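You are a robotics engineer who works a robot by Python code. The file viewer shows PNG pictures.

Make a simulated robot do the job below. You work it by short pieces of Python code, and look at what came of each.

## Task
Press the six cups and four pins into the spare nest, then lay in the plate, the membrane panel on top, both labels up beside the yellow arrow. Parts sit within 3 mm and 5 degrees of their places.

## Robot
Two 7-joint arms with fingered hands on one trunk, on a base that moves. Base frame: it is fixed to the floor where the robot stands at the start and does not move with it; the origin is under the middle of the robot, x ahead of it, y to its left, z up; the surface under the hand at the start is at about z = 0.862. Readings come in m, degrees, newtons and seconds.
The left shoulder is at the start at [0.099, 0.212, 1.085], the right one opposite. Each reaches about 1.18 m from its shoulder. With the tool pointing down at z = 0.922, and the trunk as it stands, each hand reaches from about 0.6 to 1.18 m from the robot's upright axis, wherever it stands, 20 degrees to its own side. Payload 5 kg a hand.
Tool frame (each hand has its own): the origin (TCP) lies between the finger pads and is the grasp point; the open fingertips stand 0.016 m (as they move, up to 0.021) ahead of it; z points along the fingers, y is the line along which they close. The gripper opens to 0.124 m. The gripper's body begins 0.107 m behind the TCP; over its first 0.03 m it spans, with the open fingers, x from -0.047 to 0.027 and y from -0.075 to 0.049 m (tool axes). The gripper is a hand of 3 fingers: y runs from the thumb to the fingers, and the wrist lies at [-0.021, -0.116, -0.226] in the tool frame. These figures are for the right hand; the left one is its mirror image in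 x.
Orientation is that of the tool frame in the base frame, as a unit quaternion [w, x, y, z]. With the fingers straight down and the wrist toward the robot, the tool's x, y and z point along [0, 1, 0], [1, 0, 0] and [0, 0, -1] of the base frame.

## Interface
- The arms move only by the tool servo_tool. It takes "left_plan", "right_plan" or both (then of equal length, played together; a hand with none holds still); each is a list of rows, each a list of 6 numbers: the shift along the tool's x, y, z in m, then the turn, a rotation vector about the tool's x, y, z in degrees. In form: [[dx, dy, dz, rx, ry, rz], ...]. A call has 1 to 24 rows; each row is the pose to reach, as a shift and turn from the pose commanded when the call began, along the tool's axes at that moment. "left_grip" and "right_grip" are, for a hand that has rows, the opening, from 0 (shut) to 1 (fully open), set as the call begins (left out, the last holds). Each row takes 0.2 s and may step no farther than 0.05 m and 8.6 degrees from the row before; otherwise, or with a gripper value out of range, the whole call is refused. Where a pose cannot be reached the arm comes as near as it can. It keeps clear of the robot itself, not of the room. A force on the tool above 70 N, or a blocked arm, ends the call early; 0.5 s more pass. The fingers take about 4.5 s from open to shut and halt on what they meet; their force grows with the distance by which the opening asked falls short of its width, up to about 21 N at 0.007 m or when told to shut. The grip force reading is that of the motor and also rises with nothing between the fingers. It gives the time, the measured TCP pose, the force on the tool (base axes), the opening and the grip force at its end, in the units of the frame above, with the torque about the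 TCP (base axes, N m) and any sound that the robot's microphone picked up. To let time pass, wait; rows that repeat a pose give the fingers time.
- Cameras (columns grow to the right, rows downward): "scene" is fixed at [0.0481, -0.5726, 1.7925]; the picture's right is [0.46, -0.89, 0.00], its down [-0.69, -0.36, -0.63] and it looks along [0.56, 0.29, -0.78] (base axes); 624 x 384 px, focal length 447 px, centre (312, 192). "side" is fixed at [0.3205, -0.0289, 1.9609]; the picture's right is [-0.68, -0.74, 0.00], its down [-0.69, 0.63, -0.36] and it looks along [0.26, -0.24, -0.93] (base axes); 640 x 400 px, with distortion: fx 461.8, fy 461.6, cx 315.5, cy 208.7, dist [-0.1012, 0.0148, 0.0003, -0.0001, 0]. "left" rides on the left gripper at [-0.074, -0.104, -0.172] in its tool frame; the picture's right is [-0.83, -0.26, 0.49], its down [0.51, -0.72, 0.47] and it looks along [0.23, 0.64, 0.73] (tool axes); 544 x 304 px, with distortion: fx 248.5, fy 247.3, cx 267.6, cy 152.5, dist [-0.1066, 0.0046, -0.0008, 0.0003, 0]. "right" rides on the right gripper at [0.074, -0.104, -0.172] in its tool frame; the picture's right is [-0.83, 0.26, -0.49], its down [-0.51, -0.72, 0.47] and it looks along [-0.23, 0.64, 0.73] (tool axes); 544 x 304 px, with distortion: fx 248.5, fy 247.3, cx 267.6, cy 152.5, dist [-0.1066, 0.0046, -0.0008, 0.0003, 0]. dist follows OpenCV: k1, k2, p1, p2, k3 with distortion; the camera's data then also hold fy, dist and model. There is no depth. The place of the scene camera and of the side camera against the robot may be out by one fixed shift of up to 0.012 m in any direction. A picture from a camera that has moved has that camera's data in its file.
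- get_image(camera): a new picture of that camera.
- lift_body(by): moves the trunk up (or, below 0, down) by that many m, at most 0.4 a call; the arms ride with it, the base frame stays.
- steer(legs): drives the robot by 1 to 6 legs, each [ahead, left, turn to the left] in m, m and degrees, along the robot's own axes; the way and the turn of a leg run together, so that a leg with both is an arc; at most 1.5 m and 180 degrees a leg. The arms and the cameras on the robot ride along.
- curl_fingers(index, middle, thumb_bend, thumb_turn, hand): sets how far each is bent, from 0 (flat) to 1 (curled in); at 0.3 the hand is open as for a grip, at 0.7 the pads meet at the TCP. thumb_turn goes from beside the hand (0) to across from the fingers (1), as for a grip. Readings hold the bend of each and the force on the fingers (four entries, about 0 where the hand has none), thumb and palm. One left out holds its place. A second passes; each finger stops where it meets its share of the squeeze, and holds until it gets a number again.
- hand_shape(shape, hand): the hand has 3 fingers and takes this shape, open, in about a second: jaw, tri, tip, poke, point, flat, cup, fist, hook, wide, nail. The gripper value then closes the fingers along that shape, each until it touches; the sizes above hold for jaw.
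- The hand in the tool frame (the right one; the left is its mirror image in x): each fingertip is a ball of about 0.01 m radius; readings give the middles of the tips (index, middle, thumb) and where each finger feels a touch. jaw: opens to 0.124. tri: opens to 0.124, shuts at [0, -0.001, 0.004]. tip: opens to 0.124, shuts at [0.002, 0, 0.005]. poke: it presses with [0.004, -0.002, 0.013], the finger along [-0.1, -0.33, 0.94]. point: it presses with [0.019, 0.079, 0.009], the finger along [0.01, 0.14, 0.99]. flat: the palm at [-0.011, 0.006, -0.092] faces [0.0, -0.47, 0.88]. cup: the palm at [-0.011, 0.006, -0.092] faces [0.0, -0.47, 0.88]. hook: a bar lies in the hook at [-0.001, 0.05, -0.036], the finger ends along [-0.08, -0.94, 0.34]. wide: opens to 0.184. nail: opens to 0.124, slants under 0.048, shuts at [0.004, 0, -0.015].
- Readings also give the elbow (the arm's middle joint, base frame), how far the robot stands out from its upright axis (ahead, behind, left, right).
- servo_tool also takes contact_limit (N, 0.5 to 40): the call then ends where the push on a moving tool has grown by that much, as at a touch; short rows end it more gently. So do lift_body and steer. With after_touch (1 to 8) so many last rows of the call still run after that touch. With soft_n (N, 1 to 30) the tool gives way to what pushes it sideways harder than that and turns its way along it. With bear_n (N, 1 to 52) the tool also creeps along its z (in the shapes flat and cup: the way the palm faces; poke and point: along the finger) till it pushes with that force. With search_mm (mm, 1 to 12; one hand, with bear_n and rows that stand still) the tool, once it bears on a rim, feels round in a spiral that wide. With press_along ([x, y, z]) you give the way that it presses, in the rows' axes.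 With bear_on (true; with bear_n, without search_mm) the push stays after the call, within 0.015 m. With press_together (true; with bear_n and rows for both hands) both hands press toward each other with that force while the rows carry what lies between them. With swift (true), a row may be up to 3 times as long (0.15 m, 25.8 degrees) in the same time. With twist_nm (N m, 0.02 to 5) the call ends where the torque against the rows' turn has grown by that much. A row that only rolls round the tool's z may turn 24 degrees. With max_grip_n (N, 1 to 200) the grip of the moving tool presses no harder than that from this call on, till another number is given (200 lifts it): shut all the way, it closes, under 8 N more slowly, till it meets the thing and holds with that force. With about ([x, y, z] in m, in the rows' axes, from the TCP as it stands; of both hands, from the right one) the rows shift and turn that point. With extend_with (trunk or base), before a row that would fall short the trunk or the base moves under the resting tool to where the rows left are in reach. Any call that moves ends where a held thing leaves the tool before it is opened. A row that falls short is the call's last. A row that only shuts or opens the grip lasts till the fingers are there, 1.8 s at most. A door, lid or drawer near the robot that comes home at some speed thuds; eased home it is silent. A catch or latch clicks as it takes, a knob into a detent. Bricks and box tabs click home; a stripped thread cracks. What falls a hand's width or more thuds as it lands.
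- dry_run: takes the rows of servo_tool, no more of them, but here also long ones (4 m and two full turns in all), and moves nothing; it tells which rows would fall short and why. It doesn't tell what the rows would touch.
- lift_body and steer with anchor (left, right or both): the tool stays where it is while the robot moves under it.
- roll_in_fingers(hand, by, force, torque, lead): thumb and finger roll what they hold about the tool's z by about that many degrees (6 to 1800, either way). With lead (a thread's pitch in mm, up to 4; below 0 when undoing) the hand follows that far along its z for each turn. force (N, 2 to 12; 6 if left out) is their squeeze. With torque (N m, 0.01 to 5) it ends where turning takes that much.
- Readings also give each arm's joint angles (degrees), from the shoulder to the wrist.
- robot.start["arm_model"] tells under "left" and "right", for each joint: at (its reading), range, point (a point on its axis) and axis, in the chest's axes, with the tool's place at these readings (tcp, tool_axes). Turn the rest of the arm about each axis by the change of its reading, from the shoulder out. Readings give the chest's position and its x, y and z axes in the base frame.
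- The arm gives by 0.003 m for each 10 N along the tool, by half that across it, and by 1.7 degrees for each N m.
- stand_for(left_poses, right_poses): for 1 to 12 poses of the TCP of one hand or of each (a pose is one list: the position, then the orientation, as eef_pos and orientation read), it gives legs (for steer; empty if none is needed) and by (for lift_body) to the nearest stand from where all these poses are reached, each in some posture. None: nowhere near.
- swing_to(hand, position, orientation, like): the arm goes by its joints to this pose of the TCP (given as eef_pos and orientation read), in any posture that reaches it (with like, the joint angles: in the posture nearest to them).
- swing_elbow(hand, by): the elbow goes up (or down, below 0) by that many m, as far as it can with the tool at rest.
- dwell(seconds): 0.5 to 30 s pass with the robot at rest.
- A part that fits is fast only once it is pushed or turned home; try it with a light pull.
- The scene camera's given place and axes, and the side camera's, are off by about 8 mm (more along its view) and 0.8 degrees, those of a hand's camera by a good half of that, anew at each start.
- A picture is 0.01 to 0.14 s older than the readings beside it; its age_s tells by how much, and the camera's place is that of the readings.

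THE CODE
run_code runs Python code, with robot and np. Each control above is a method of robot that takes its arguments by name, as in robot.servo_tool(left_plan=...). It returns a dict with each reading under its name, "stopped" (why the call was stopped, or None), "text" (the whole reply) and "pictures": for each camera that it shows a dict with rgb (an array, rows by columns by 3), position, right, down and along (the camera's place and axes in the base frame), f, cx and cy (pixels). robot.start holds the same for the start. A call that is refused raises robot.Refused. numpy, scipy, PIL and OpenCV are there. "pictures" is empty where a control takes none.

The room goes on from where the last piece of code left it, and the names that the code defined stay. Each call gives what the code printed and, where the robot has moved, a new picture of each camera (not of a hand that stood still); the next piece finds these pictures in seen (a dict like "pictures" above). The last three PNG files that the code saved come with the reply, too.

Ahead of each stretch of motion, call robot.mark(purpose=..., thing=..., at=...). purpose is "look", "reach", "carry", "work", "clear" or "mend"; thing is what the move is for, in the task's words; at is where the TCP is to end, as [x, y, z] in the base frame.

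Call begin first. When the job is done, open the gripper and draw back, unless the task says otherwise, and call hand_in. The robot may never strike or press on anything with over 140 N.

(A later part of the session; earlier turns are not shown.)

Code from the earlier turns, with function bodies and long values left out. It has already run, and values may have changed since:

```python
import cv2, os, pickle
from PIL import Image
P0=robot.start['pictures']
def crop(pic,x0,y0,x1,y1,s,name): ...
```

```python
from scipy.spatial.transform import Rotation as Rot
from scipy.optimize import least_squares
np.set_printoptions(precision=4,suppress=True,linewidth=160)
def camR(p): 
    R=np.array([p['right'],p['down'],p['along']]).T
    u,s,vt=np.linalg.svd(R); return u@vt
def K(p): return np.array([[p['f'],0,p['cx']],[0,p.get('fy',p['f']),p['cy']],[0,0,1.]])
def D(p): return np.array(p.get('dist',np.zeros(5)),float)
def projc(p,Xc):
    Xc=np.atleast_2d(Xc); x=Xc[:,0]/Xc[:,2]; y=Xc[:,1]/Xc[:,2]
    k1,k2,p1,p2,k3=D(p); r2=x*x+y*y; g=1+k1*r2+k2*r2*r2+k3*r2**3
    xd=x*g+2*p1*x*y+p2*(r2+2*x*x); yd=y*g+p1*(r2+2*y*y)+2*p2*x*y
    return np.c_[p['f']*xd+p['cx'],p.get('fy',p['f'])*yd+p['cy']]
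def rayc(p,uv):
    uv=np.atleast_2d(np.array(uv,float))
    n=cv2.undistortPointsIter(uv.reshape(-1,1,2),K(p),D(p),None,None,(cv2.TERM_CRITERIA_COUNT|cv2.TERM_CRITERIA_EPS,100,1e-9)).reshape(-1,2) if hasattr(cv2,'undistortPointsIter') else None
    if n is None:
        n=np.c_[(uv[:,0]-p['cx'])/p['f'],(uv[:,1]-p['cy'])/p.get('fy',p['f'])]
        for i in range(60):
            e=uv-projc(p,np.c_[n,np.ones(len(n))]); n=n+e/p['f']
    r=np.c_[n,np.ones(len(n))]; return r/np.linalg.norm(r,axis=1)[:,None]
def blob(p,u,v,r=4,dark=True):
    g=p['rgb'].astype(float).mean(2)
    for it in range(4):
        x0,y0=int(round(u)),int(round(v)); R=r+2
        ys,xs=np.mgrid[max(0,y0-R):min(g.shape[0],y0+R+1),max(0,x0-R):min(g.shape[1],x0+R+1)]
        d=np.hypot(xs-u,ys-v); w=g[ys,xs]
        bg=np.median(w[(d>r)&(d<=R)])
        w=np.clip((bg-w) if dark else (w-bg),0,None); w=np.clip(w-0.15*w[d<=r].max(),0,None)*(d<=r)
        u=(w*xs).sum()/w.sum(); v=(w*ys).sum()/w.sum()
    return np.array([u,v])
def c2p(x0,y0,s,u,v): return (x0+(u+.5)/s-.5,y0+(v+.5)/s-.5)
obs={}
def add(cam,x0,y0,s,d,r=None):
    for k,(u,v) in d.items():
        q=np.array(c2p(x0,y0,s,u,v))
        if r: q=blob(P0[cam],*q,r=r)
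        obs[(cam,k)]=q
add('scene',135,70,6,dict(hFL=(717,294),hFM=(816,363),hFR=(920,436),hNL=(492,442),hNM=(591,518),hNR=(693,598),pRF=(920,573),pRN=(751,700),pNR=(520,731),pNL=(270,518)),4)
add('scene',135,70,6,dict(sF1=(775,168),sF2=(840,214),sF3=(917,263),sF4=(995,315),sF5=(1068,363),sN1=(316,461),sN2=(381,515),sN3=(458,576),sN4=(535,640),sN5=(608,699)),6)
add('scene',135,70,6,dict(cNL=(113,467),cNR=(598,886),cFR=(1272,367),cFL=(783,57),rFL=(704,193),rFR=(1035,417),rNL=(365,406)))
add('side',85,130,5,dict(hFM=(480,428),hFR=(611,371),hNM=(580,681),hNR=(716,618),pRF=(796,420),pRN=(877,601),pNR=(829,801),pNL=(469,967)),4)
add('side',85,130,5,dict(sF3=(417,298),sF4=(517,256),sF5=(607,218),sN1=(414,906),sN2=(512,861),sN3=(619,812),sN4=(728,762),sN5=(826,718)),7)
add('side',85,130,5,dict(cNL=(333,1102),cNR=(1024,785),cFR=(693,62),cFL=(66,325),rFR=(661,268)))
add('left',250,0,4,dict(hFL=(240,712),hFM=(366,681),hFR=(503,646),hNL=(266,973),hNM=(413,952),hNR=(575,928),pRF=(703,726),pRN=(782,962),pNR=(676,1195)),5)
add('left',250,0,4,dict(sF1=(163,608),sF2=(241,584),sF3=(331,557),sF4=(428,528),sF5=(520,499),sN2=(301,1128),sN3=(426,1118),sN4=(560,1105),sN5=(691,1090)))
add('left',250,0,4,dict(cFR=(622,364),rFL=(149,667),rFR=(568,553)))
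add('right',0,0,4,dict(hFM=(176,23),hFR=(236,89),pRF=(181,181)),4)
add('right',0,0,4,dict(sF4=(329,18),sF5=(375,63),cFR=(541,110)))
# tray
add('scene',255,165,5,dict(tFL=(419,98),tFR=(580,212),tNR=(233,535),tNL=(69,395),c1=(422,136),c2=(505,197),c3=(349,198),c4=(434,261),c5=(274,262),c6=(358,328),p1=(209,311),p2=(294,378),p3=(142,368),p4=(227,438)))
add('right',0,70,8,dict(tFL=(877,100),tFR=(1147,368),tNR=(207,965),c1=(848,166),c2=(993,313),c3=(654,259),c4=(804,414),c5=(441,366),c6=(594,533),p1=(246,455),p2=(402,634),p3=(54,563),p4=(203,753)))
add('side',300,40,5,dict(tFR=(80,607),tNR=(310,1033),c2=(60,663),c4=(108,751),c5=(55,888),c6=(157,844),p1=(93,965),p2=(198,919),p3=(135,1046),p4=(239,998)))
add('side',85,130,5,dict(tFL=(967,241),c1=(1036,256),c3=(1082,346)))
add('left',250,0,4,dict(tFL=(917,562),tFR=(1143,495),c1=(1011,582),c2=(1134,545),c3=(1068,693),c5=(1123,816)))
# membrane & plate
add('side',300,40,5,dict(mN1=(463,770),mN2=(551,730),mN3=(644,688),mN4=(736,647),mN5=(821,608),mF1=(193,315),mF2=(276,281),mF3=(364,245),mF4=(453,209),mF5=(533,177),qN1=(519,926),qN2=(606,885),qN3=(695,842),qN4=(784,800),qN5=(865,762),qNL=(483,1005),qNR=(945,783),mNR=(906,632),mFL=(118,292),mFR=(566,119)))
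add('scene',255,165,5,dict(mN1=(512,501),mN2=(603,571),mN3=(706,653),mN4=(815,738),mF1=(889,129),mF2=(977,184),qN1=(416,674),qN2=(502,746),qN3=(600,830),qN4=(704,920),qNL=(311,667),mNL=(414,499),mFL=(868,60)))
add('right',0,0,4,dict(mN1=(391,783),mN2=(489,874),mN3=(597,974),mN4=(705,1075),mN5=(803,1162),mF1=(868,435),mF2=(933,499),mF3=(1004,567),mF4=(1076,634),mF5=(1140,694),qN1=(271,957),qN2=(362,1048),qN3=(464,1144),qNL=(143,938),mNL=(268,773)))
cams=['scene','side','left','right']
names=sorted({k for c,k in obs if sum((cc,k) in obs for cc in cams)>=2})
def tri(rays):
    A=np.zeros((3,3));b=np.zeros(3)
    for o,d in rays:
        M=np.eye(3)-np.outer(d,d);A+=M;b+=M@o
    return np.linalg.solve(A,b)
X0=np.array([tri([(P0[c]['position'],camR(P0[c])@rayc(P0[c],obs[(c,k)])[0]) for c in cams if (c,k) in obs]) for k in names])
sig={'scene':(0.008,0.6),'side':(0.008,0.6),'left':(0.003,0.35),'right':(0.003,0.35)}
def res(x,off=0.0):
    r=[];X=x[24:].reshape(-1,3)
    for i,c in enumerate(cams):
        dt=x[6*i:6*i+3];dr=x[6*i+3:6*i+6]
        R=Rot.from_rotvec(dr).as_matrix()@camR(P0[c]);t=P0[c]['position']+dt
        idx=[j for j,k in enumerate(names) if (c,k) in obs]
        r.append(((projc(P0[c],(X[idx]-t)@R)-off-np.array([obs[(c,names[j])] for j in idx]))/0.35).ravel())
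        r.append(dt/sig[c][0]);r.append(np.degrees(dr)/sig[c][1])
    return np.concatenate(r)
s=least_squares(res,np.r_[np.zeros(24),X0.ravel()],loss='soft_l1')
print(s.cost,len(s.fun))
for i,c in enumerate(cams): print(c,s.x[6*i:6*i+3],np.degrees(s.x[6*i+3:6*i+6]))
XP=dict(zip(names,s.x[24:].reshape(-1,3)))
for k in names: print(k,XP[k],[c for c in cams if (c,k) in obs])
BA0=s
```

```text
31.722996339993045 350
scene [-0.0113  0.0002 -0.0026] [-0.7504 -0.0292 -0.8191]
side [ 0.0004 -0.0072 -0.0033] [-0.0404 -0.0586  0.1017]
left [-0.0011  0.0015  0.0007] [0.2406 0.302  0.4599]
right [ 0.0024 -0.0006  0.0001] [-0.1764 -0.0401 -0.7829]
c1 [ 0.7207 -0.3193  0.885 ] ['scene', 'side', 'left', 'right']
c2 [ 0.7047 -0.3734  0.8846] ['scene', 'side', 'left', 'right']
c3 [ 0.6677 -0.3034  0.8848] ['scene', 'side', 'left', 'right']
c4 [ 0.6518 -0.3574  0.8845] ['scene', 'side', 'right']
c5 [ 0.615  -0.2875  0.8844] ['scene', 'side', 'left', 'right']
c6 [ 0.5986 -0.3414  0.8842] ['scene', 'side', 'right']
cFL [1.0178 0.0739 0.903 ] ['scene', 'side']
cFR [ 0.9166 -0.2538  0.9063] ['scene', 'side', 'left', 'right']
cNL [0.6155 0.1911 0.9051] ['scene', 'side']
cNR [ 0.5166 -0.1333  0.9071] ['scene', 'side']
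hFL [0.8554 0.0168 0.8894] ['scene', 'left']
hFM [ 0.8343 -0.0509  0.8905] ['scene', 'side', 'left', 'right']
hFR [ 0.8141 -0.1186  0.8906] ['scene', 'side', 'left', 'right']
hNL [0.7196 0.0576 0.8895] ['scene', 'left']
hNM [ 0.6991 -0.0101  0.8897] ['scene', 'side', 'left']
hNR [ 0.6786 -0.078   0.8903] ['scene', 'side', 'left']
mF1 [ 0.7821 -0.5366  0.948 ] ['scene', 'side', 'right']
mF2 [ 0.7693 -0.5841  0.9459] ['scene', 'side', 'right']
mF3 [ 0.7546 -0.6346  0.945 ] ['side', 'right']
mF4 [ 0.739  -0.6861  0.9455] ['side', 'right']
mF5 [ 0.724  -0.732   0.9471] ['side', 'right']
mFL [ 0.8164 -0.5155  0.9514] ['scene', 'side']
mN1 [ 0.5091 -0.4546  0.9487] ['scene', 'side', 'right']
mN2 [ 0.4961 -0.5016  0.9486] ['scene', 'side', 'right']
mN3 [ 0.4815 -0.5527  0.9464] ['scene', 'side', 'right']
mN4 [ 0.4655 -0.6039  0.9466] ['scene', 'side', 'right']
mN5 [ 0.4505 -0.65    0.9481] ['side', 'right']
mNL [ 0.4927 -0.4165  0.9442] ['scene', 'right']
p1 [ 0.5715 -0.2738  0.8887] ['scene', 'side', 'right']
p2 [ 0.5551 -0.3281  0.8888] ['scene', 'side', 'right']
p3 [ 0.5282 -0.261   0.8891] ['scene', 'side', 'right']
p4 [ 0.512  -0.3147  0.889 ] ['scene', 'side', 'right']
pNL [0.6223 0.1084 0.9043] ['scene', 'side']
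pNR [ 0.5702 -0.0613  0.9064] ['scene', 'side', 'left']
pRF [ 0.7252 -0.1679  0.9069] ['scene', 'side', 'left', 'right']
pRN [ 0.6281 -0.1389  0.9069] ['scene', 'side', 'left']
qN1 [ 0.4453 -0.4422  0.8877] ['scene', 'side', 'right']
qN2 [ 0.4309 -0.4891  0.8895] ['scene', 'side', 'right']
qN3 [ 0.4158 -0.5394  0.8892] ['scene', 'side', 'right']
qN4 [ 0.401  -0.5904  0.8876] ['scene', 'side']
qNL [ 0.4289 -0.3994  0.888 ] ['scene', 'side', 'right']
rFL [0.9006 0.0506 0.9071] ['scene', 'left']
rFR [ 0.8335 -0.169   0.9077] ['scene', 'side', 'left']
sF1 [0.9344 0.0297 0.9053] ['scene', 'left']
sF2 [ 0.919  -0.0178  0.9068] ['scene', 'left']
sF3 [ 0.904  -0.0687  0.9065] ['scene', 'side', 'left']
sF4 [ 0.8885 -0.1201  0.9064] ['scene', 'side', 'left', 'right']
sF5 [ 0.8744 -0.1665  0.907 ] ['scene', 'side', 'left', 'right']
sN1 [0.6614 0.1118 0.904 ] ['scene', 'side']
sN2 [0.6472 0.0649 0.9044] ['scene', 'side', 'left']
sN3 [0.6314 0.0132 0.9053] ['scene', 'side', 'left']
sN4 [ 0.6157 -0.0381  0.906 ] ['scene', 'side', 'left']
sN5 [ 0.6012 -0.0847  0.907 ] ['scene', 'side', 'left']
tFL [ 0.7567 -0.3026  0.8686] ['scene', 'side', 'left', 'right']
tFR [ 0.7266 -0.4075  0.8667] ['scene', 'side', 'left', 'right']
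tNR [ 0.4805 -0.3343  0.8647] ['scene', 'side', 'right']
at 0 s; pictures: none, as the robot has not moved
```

```python
for i in range(2):
    r=robot.get_image(camera='right')
    p=r['pictures']['right']; print(r.keys()); print(r['text']); print(p['position'],p['right'],p['down'],p['along'],np.abs(p['rgb'].astype(int)-P0['right']['rgb']).mean())
AM=robot.start['arm_model']
def fk(h,q,full=False):
    m=AM[h];R=np.eye(3);t=np.zeros(3);pts=[];axs=[]
    for i in range(7):
        a=np.array(m['axis'][i]);a=a/np.linalg.norm(a);p=np.array(m['point'][i])
        pts.append(R@p+t);axs.append(R@a)
        Ri=Rot.from_rotvec(a*np.radians(q[i]-m['at'][i])).as_matrix()
        t=R@(p-Ri@p)+t;R=R@Ri
    P=R@np.array(m['tcp'])+t;RR=R@np.array(m['tool_axes']).T
    return (P,RR,np.array(pts),np.array(axs)) if full else (P,RR)
def chest(r): return np.array(r['chest position']),np.array(r['chest axes']).T
def q2R(q): return Rot.from_quat([q[1],q[2],q[3],q[0]]).as_matrix()
def R2q(R): q=Rot.from_matrix(R).as_quat(); return [float(q[3]),float(q[0]),float(q[1]),float(q[2])]
def Rz(a): return Rot.from_euler('z',a,degrees=True).as_matrix()
def Ry(a): return Rot.from_euler('y',a,degrees=True).as_matrix()
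def Rx(a): return Rot.from_euler('x',a,degrees=True).as_matrix()
RD=np.array([[0,1,0],[1,0,0],[0,0,-1.]]).T
def ik(h,P,R,q0,ch,w=1e-4):
    cp,cR=ch;Pc=cR.T@(P-cp);Rc=cR.T@R
    rg=np.array(AM[h]['range']);q=np.clip(np.array(q0,float),rg[:,0]+1,rg[:,1]-1)
    mid=rg.mean(1);hw=(rg[:,1]-rg[:,0])/2
    for it in range(150):
        p,r,pts,axs=fk(h,q,True)
        e=np.r_[Pc-p,0.3*Rot.from_matrix(Rc@r.T).as_rotvec()]
        J=np.r_[np.cross(axs,p-pts).T,0.3*axs.T]
        Ji=J.T@np.linalg.inv(J@J.T+1e-4*np.eye(6))
        z=(q-mid)/hw; g=-0.15*z**7*(1 if it<120 else 0)
        dq=np.degrees(Ji@e+(np.eye(7)-Ji@J)@g); dq*=min(1,10/np.abs(dq).max())
        q=np.clip(q+dq,rg[:,0],rg[:,1])
    return q,np.linalg.norm(e[:3]),np.degrees(np.linalg.norm(e[3:])/0.3),cR@pts[3]+cp
ch0=chest(robot.start)
for h in('left','right'):
    print(h,ch0[1]@fk(h,AM[h]['at'])[0]+ch0[0])
    for k in ['c1','c6','p3','p4','hFL','hNL','hNR','pNL','pNR','pRN']:
        for yaw in ([-40,-17] if h=='left' else [-17,20]):
            q,e,a,el=ik(h,XP[k]+[0,0,0.015],Rz(yaw)@RD,AM[h]['at'],ch0)
            print(k,yaw,q.round(0),round(e,4),round(a,1),el.round(2))
```

```text
dict_keys(['stopped', 'text', 'taken', 'pictures'])
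taken
[ 0.3977 -0.5457  1.3466] [ 0.2624 -0.8297  0.4927] [-0.7205 -0.508  -0.4719] [ 0.6418 -0.2312 -0.7312] 6.70046842750258
dict_keys(['stopped', 'text', 'taken', 'pictures'])
taken
[ 0.3977 -0.5457  1.3466] [ 0.2624 -0.8297  0.4927] [-0.7205 -0.508  -0.4719] [ 0.6418 -0.2312 -0.7312] 8.506460026444788
left [0.6783 0.0078 1.1904]
c1 -40 [123.   3. -81.  90.  60. -73.  48.] 0.0 0.0 [0.58 0.2  1.06]
c1 -17 [129.  -0. -88.  90.  57. -81.  75.] 0.0 0.0 [0.58 0.18 1.11]
c6 -40 [127.   1. -85. 103.  58. -77.  64.] 0.0 0.0 [0.58 0.19 1.09]
c6 -17 [134.  -3. -92. 102.  60. -86.  90.] 0.0 0.0 [0.57 0.15 1.15]
p3 -40 [129.   9. -86. 120.  59. -80.  73.] 0.0 0.0 [0.58 0.25 1.11]
p3 -17 [138.   4. -93. 119.  63. -89. 100.] 0.0 0.0 [0.57 0.21 1.18]
p4 -40 [130.   2. -87. 115.  59. -81.  76.] 0.0 0.0 [0.58 0.2  1.12]
p4 -17 [138.  -3. -93. 113.  63. -89. 102.] 0.0 0.0 [0.57 0.15 1.18]
hFL -40 [115.  33. -68.  92.  71. -70.  17.] 0.0 0.0 [0.52 0.44 1.02]
hFL -17 [120.  32. -75.  96.  59. -75.  46.] 0.0 0.0 [0.52 0.44 1.04]
hNL -40 [114.  46. -69. 116.  70. -72.  29.] 0.0 0.0 [0.45 0.53 1.02]
hNL -17 [121.  45. -78. 120.  60. -79.  58.] 0.0 0.0 [0.47 0.52 1.06]
hNR -40 [120.  32. -76. 117.  64. -75.  45.] 0.0 0.0 [0.52 0.44 1.04]
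hNR -17 [128.  29. -86. 119.  59. -82.  74.] 0.0 0.0 [0.53 0.42 1.1 ]
pNL -40 [113.  57. -66. 131.  73. -73.  33.] 0.0 0.0 [0.38 0.6  1.03]
pNL -17 [123.  55. -77. 134.  63. -81.  62.] 0.0 0.0 [0.4  0.58 1.07]
pNR -40 [124.  36. -79. 132.  65. -78.  57.] 0.0 0.0 [0.51 0.47 1.08]
pNR -17 [134.  32. -88. 133.  62. -87.  86.] 0.0 0.0 [0.52 0.43 1.14]
pRN -40 [124.  26. -80. 120.  63. -77.  55.] 0.0 0.0 [0.55 0.39 1.08]
pRN -17 [133.  22. -88. 120.  61. -85.  83.] 0.0 0.0 [0.55 0.36 1.14]
right [ 0.5029 -0.6191  1.1733]
c1 -17 [-11. 120.  44. 121.  65. -64.  82.] 0.0 0.0 [ 0.31 -0.61  1.24]
c1 20 [ -6. 115.  38. 116.  85. -42.  31.] 0.0 0.0 [ 0.27 -0.63  1.23]
c6 -17 [ 12. 110.  23. 138.  63. -67.  84.] 0.0 0.0 [ 0.2  -0.65  1.23]
c6 20 [ 23. 101.  14. 132.  80. -50.  31.] 0.0 0.0 [ 0.16 -0.68  1.17]
p3 -17 [  8. 116.  32. 144.  63. -73. 100.] 0.0502 5.2 [ 0.24 -0.63  1.27]
p3 20 [ 22. 104.  17. 144.  72. -53.  50.] 0.0098 1.0 [ 0.17 -0.67  1.2 ]
p4 -17 [ 28. 107.  11. 144.  63. -72.  89.] 0.0563 5.9 [ 0.16 -0.67  1.23]
p4 20 [ 20.  81.  28. 144.  76. -72.  32.] 0.0011 0.1 [ 0.12 -0.69  1.02]
hFL -17 [-47. 147.  87.  95.  59. -88.  88.] 0.1142 8.7 [ 0.52 -0.44  1.13]
hFL 20 [-44. 147.  83.  95.  70. -61.  52.] 0.0337 2.6 [ 0.52 -0.44  1.15]
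hNL -17 [-46. 147.  87. 113.  61. -97. 104.] 0.1017 9.1 [ 0.52 -0.44  1.14]
hNL 20 [-41. 147.  81. 114.  64. -68.  70.] 0.0153 1.4 [ 0.51 -0.44  1.17]
hNR -17 [-30. 141.  70. 125.  66. -84. 105.] 0.0 0.0 [ 0.47 -0.49  1.23]
hNR 20 [-28. 133.  67. 126.  67. -58.  67.] 0.0 0.0 [ 0.42 -0.54  1.22]
pNL -17 [ -43.  147.   88.  122.   67. -104.  118.] 0.1485 15.3 [ 0.51 -0.44  1.16]
pNL 20 [-42. 147.  87. 124.  63. -79.  82.] 0.0617 6.2 [ 0.51 -0.44  1.17]
pNR -17 [-25. 143.  71. 139.  71. -89. 118.] 0.0 0.0 [ 0.46 -0.48  1.26]
pNR 20 [-24. 131.  68. 140.  66. -64.  79.] 0.0 0.0 [ 0.4  -0.55  1.24]
pRN -17 [-21. 133.  63. 134.  68. -81. 105.] 0.0 0.0 [ 0.4  -0.54  1.26]
pRN 20 [-16. 124.  57. 133.  70. -55.  64.] 0.0 0.0 [ 0.35 -0.59  1.25]
at 0 s; pictures: none, as the robot has not moved
```

```python
def shot(c,n=8):
    acc=None
    for i in range(n):
        p=robot.get_image(camera=c)['pictures'][c]
        acc=p['rgb'].astype(float) if acc is None else acc+p['rgb']
    p=dict(p);p['f32']=(acc/n).astype(np.float32);p['rgb']=np.clip(acc/n+.5,0,255).astype(np.uint8);return p
A0={c:shot(c,12) for c in cams}
def crop(pic,x0,y0,x1,y1,s,name=None,gamma=1,pts=None):
    im=pic['rgb'][y0:y1,x0:x1]
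    if gamma!=1: im=(255*(im/255.)**gamma).astype(np.uint8)
    im=cv2.resize(im,None,fx=s,fy=s,interpolation=cv2.INTER_CUBIC)
    if pts is not None:
        for u,v in np.atleast_2d(pts):
            if np.isfinite(u) and abs(u)<5000 and abs(v)<5000: cv2.circle(im,(int(round((u-x0+.5)*s-.5)),int(round((v-y0+.5)*s-.5))),2,(255,0,0),-1)
    if name: Image.fromarray(im).save(name)
    return im
crop(A0['scene'],265,180,375,280,11,'a.png')
crop(A0['scene'],310,230,400,320,12,'b.png',gamma=2)
crop(A0['side'],350,130,510,250,8,'c.png')
for k in ['c1','c2','c6','p3','p4','hFL','hFR','hNL','hNR','pNL','pNR','pRN']:
    for yaw in [-62,-77,-107]:
        q,e,a,el=ik('left',XP[k]+[0,0,0.015],Rz(yaw)@RD,AM['left']['at'],ch0)
        print(k,yaw,q.round(0),round(e,4),round(a,1),el.round(2))
```

```text
c1 -62 [119.   4. -76.  86.  70. -67.  19.] 0.0 0.0 [0.58 0.21 1.03]
c1 -77 [118.   4. -74.  82.  80. -67.  -1.] 0.0 0.0 [0.58 0.21 1.03]
c1 -107 [119.  -1. -73.  69. 100. -74. -40.] 0.0 0.0 [0.58 0.17 1.03]
c2 -62 [121.  -1. -79.  82.  70. -66.  22.] 0.0 0.0 [0.58 0.17 1.05]
c2 -77 [120.  -2. -77.  78.  80. -65.   1.] 0.0 0.0 [0.58 0.16 1.04]
c2 -107 [120.  -6. -75.  65. 101. -72. -39.] 0.0 0.0 [0.57 0.12 1.04]
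c6 -62 [121.   4. -80. 101.  65. -70.  37.] 0.0 0.0 [0.58 0.21 1.05]
c6 -77 [119.   4. -78.  98.  74. -67.  17.] 0.0 0.0 [0.58 0.21 1.03]
c6 -107 [118.   1. -75.  88.  95. -70. -23.] 0.0 0.0 [0.58 0.19 1.02]
p3 -62 [122.  12. -80. 118.  65. -73.  45.] 0.0 0.0 [0.57 0.28 1.05]
p3 -77 [118.  13. -77. 115.  73. -70.  25.] 0.0 0.0 [0.57 0.29 1.03]
p3 -107 [116.  11. -74. 107.  93. -70. -14.] 0.0 0.0 [0.57 0.27 1.01]
p4 -62 [123.   6. -82. 114.  63. -73.  48.] 0.0 0.0 [0.58 0.22 1.06]
p4 -77 [120.   6. -79. 111.  71. -69.  29.] 0.0 0.0 [0.58 0.23 1.04]
p4 -107 [117.   5. -76. 103.  91. -69. -11.] 0.0 0.0 [0.58 0.22 1.02]
hFL -62 [114.  31. -65.  85.  85. -71. -12.] 0.0 0.0 [0.52 0.43 1.01]
hFL -77 [114.  29. -64.  79.  94. -75. -31.] 0.0 0.0 [0.53 0.41 1.01]
hFL -107 [119.  23. -70.  65. 111. -87. -65.] 0.0 0.0 [0.55 0.37 1.04]
hFR -62 [116.  21. -69.  88.  78. -70.   1.] 0.0 0.0 [0.55 0.36 1.01]
hFR -77 [115.  20. -67.  82.  88. -72. -19.] 0.0 0.0 [0.56 0.34 1.01]
hFR -107 [118.  14. -69.  68. 106. -83. -54.] 0.0 0.0 [0.57 0.3  1.03]
hNL -62 [111.  45. -64. 110.  84. -70.  -0.] 0.0 0.0 [0.45 0.53 1.  ]
hNL -77 [110.  43. -63. 105.  94. -73. -19.] 0.0 0.0 [0.46 0.52 1.  ]
hNL -107 [115.  38. -68.  95. 111. -82. -52.] 0.0 0.0 [0.49 0.48 1.02]
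hNR -62 [115.  33. -70. 112.  76. -70.  16.] 0.0 0.0 [0.52 0.44 1.01]
hNR -77 [113.  32. -68. 108.  86. -71.  -4.] 0.0 0.0 [0.52 0.43 1.  ]
hNR -107 [115.  27. -69.  98. 105. -78. -39.] 0.0 0.0 [0.53 0.4  1.01]
pNL -62 [108.  56. -60. 125.  87. -71.   4.] 0.0 0.0 [0.38 0.59 1.01]
pNL -77 [107.  54. -59. 120.  97. -73. -14.] 0.0 0.0 [0.39 0.58 1.  ]
pNL -107 [112.  50. -64. 111. 113. -82. -46.] 0.0 0.0 [0.43 0.56 1.02]
pNR -62 [117.  38. -71. 128.  75. -72.  28.] 0.0 0.0 [0.5  0.48 1.03]
pNR -77 [114.  37. -68. 124.  85. -71.   9.] 0.0 0.0 [0.5  0.47 1.01]
pNR -107 [114.  33. -67. 115. 104. -76. -27.] 0.0 0.0 [0.51 0.45 1.01]
pRN -62 [118.  27. -73. 116.  73. -72.  26.] 0.0 0.0 [0.54 0.4  1.03]
pRN -77 [116.  26. -70. 112.  83. -71.   7.] 0.0 0.0 [0.54 0.39 1.02]
pRN -107 [116.  23. -69. 102. 102. -76. -30.] 0.0 0.0 [0.55 0.37 1.01]
at 0 s; pictures: a.png, b.png, c.png
```

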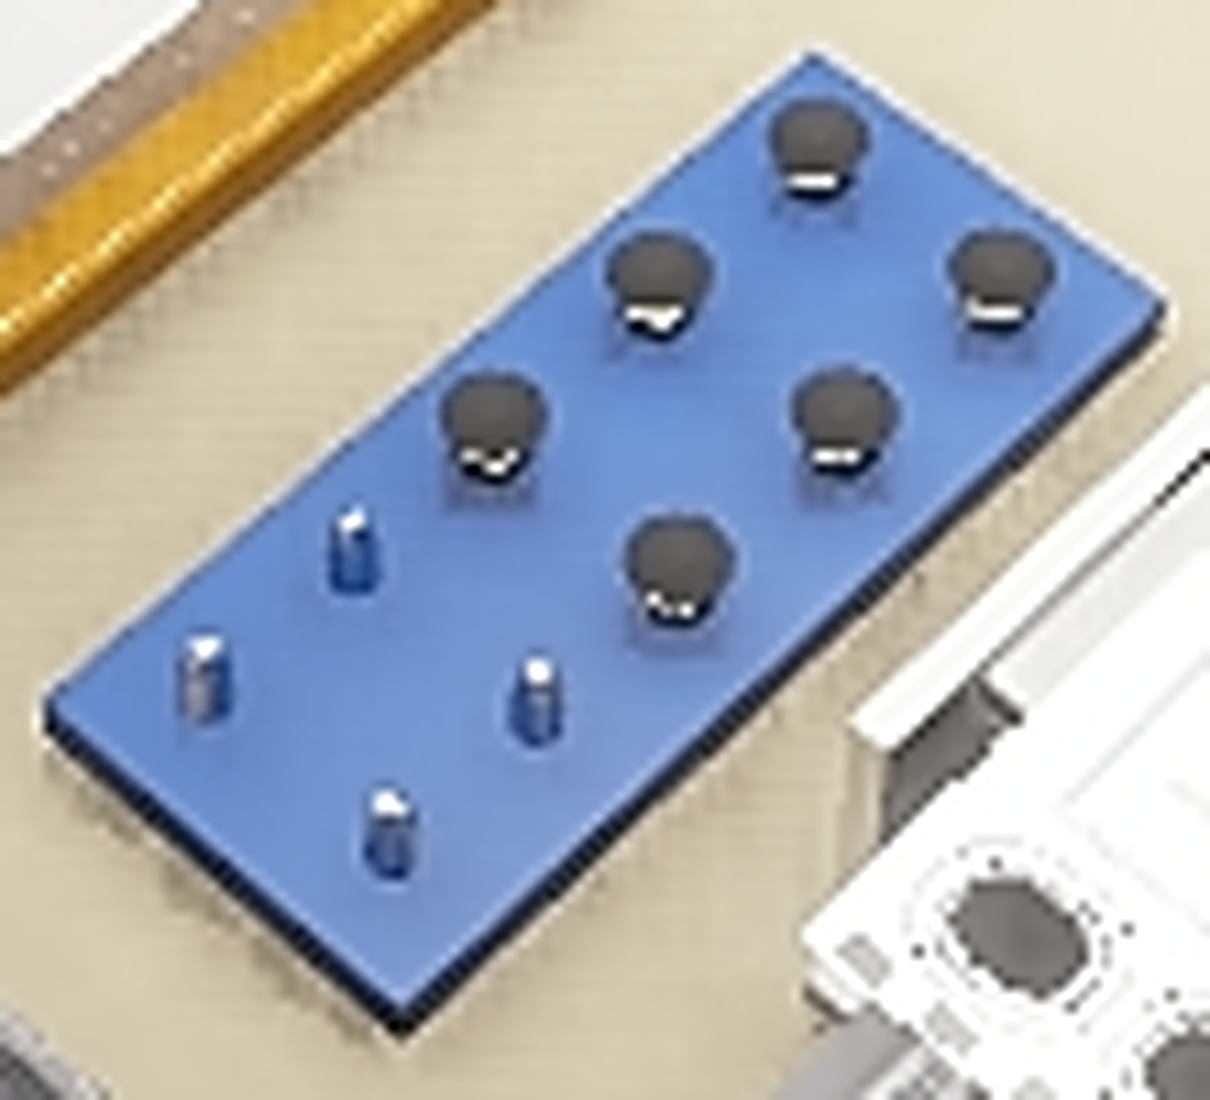

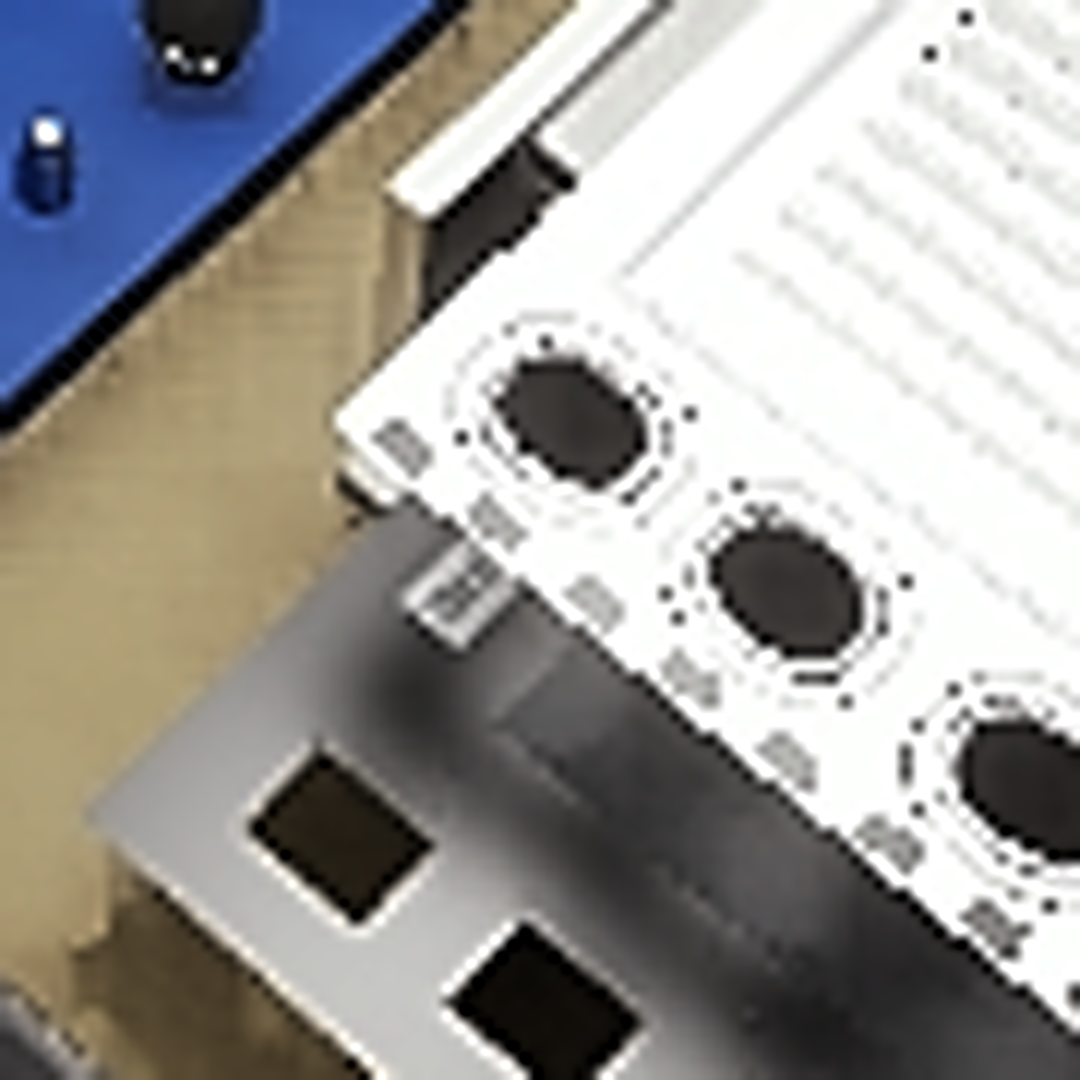

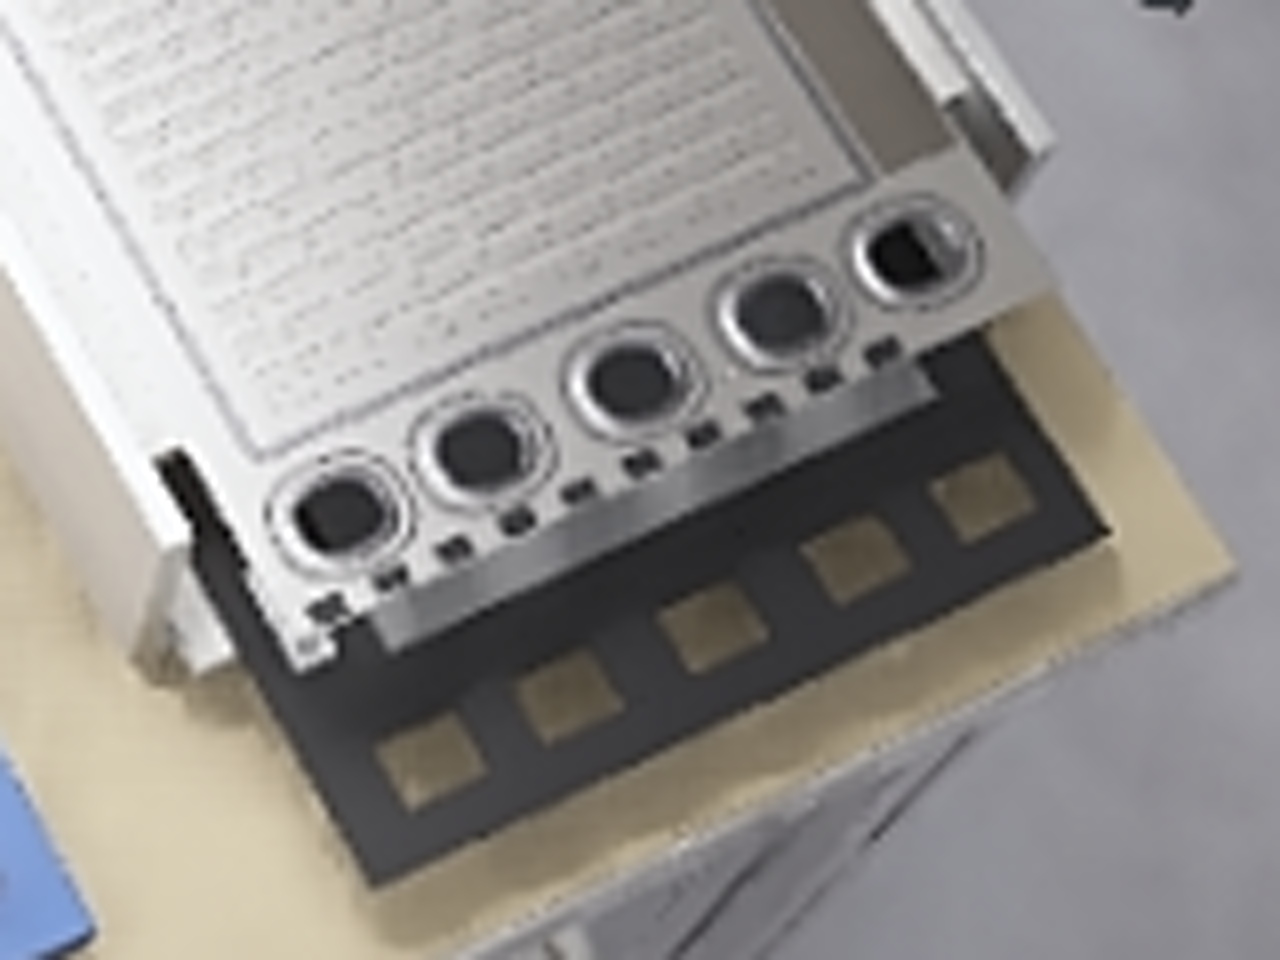

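```python
from scipy.spatial.transform import Slerp
NY=-16.8
U=Rz(NY)[:,0];V=Rz(NY)[:,1];Z=np.array([0,0,1.])
cmd={'left':(np.array([0.6781,0.0077,1.1904]),RD.copy()),'right':(np.array([0.5021,-0.6197,1.1739]),RD.copy())}
last=robot.start; LOG=[]
def meas(h,r=None):
    r=r or last; return np.array(r[h+'_eef_pos']),q2R(r[h+'_orientation'])
def fkb(h,r=None):
    r=r or last; c=chest(r);p,R=fk(h,r[h+'_joint angles']);return c[1]@p+c[0],c[1]@R
def path(start,wps,v=0.04,w=7.0,n=None,blend=0.35,nmin=2):
    Ps=[start[0]]+[np.array(p,float) for p,R in wps];Rs=[start[1]]+[R for p,R in wps]
    L=[max(np.linalg.norm(Ps[i+1]-Ps[i])/v,np.degrees(Rot.from_matrix(Rs[i].T@Rs[i+1]).magnitude())/w,1e-6) for i in range(len(wps))]
    S=np.r_[0,np.cumsum(L)];T=S[-1]
    if n is None: n=max(nmin,int(np.ceil(T+min(2,T*0.7))))
    k=np.arange(1,n+1);vel=np.minimum(1,np.minimum(k,n+1-k)/2.5);s=np.cumsum(vel)/vel.sum()*T
    sl=Slerp(S,Rot.from_matrix(Rs));Pa=np.array(Ps)
    f=lambda x:np.array([np.interp(x,S,Pa[:,j]) for j in range(3)])
    out=[]
    for x in s:
        x=min(x,T);b=min(blend,x,T-x)
        out.append((np.mean([f(x+d*b) for d in np.linspace(-1,1,7)],0),sl(x).as_matrix()))
    return out
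def rows(h,poses):
    p0,R0=cmd[h]
    return [[float(x) for x in np.r_[R0.T@(p-p0),np.degrees(Rot.from_matrix(R0.T@R).as_rotvec())]] for p,R in poses]
def brief(r,h):
    print('t',r['time_s'],'stopped',r['stopped'])
    std=set(robot.start.keys())
    for k in ['eef_pos','force','wrist_torque','grip_width','grasp_force','finger forces','fingertips','bend','joint angles']: print('  ',k,r[h+'_'+k],end=';')
    print('\n   cmd',cmd[h][0],'fk',fkb(h,r)[0],'rot err',np.degrees(Rot.from_matrix(meas(h,r)[1]@cmd[h][1].T).as_rotvec()).round(2))
    for k in r:
        if k not in std: print('   +',k,r[k])
def play(h,poses,grip=None,quiet=False,**kw):
    global last
    a={h+'_plan':rows(h,poses)}
    if grip is not None:a[h+'_grip']=float(grip)
    r=robot.servo_tool(**a,**kw);last=r;cmd[h]=poses[-1]
    LOG.append({k:v for k,v in r.items() if k!='pictures'}|{'cmd':dict(cmd)})
    if not quiet or r['stopped']: brief(r,h)
    return r
def go(h,wps,grip=None,v=0.04,w=7.0,n=None,blend=0.35,hold=0,quiet=False,**kw):
    ps=path(cmd[h],wps,v,w,n,blend);ps+= [ps[-1]]*hold
    while len(ps)>24:
        r=play(h,ps[:24],grip,True,**kw);ps=ps[24:]
        if r['stopped']: return r
    return play(h,ps,grip,quiet,**kw)
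RC=Rz(-77)@RD
tgt=XP['c2']-RC@np.array([0.004,0.0015,0])+[0,0,0.065]
print(robot.dry_run(left_plan=rows('left',path(cmd['left'],[(tgt+[0,0.04,0.07],RC),(tgt,RC)])))['text'])
robot.mark(purpose='reach',thing='first cup',at=[float(x) for x in tgt-[0,0,0.057]])
r=go('left',[(tgt+[0,0.05,0.07],Rz(-66)@RD),(tgt,RC)],grip=0.30,blend=1.5)
print(r['text'])
```

```text
every row is in reach
left fingertips at the last pose, as now bent (base frame): [[0.707, -0.444, 0.947], [0.731, -0.439, 0.946], [0.683, -0.303, 0.949]]
t 3.3 stopped None
   eef_pos [0.6987, -0.3717, 0.9499];   force [-0.2, 0.3, 0.0];   wrist_torque [0.02, -0.01, -0.01];   grip_width 0.0385;   grasp_force 0.0;   finger forces [0.0, 0.0, 0.0, 0.1, 0.0, 0.0];   fingertips [[-0.0082, 0.028, 0.0056], [0.0156, 0.029, 0.0041], [0.0, -0.0304, 0.0038]];   bend [0.58, 0.58, 0.58, 1.0];   joint angles [124.3, -2.2, -76.0, 77.4, 84.1, -66.6, 1.6];
   cmd [ 0.7004 -0.3728  0.9496] fk [ 0.6996 -0.3729  0.9491] rot err [ 0.21  0.14 -0.37]
   + left joints allow a turn about the tool's z of [70.0, -120.0]
time_s: 3.3
left_eef_pos: [0.6987, -0.3717, 0.9499]
left_orientation: [-0.002, 0.994, 0.11, -0.001]
left_force: [-0.2, 0.3, 0.0]
left_wrist_torque: [0.02, -0.01, -0.01]
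left_grip_width: 0.0385
left_grasp_force: 0.0
left_shape: jaw
left_bend: [0.58, 0.58, 0.58, 1.0]
left_finger forces: [0.0, 0.0, 0.0, 0.1, 0.0, 0.0]
left_fingertips: [[-0.0082, 0.028, 0.0056], [0.0156, 0.029, 0.0041], [0.0, -0.0304, 0.0038]]
left_joint angles: [124.3, -2.2, -76.0, 77.4, 84.1, -66.6, 1.6]
left_elbow: [0.5772, 0.1594, 1.0794]
right_eef_pos: [0.5008, -0.6207, 1.1743]
right_orientation: [0.0, 0.707, 0.708, 0.001]
right_force: [0.6, 0.2, -0.3]
right_wrist_torque: [-0.02, -0.01, 0.02]
right_grip_width: 0.1237
right_grasp_force: 0.1
right_shape: jaw
right_bend: [0.3, 0.3, 0.3, 0.97]
right_finger forces: [0.1, 0.0, 0.0, 0.0, 0.1, 0.1]
right_fingertips: [[0.0082, 0.0712, 0.0036], [-0.0158, 0.0716, 0.0049], [0.0001, -0.0717, 0.0011]]
right_joint angles: [37.3, 82.1, 51.3, 107.1, 88.2, -106.3, 11.4]
right_elbow: [0.1188, -0.6878, 1.0459]
left joints allow a turn about the tool's z of: [70.0, -120.0]
trunk travel left (down, up): [-0.274, 0.29]
robot x, y, heading: [-0.0001, 0.0033, 0.1]
stands out: [0.757, 0.297, 0.28, 0.766]
chest position: [0.0839, 0.0005, 1.0957]
chest axes: [[0.8069, 0.0, -0.5906], [0.0, 1.0, 0.0], [0.5906, 0.0, 0.8069]]
at 3 s; pictures: scene, left, side
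```

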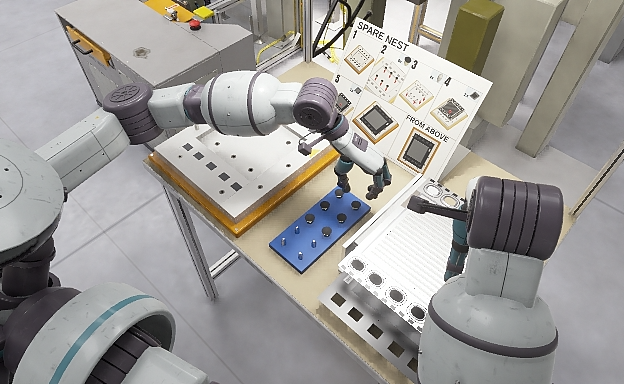

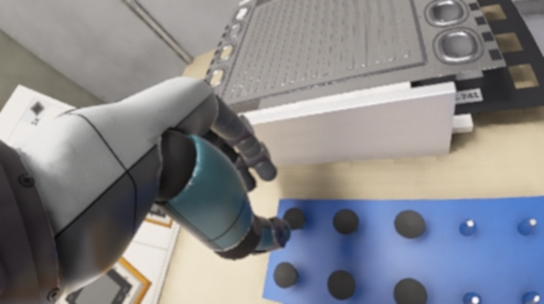

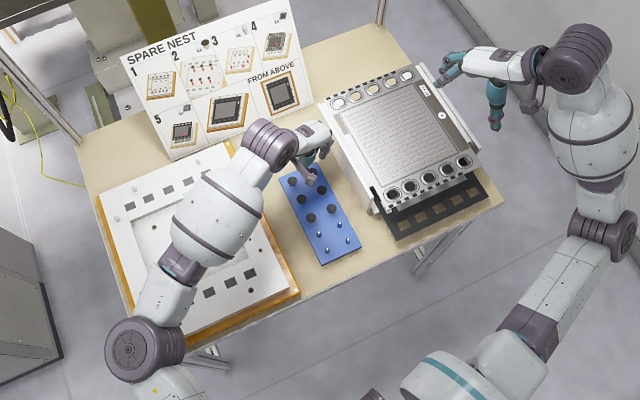

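```python
A1={c:shot(c,8) for c in ['left','scene','side']}
p=A1['left'];print(p['position'],camR(p))
# nominal mount from start
MR={h:RD.T@camR(P0[h]) for h in('left','right')}
MT={'left':np.array([-0.074,-0.104,-0.172]),'right':np.array([0.074,-0.104,-0.172])}
def campose(p,h):
    R=camR(p)@MR[h].T;return p['position']-R@MT[h],R
t,R=campose(p,'left');print(t,np.degrees(Rot.from_matrix(R@RC.T).as_rotvec()))
def corr(c,p):
    i=cams.index(c);dt=BA0.x[6*i:6*i+3];dR=Rot.from_rotvec(BA0.x[6*i+3:6*i+6]).as_matrix()
    R0=camR(P0[c]);R=camR(p)
    return p['position']+R@R0.T@dt,R@R0.T@dR@R0
def proj(c,p,X):
    t,R=corr(c,p);return projc(p,(np.atleast_2d(X)-t)@R)
ks=[k for k in names if k[0] in 'cptmq' and not k.startswith(('cF','cN','pN','pR'))]
tips=np.array(last['left_fingertips'])@R.T+t
crop(p,200,120,544,304,4,'a.png',pts=proj('left',p,[XP[k] for k in ks]+list(tips)))
crop(p,200,0,544,180,4,'b.png')
crop(A1['scene'],290,100,410,230,9,'c.png',pts=proj('scene',A1['scene'],tips))
```

```text
[ 0.6051 -0.2886  1.1238] [[-0.8693  0.3334  0.3649]
 [ 0.0748  0.8185 -0.5696]
 [-0.4886 -0.4679 -0.7364]]
[ 0.6997 -0.3727  0.951 ] [ 0.3311  0.1975 -0.2352]
at 3 s; pictures: a.png, b.png, c.png
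```

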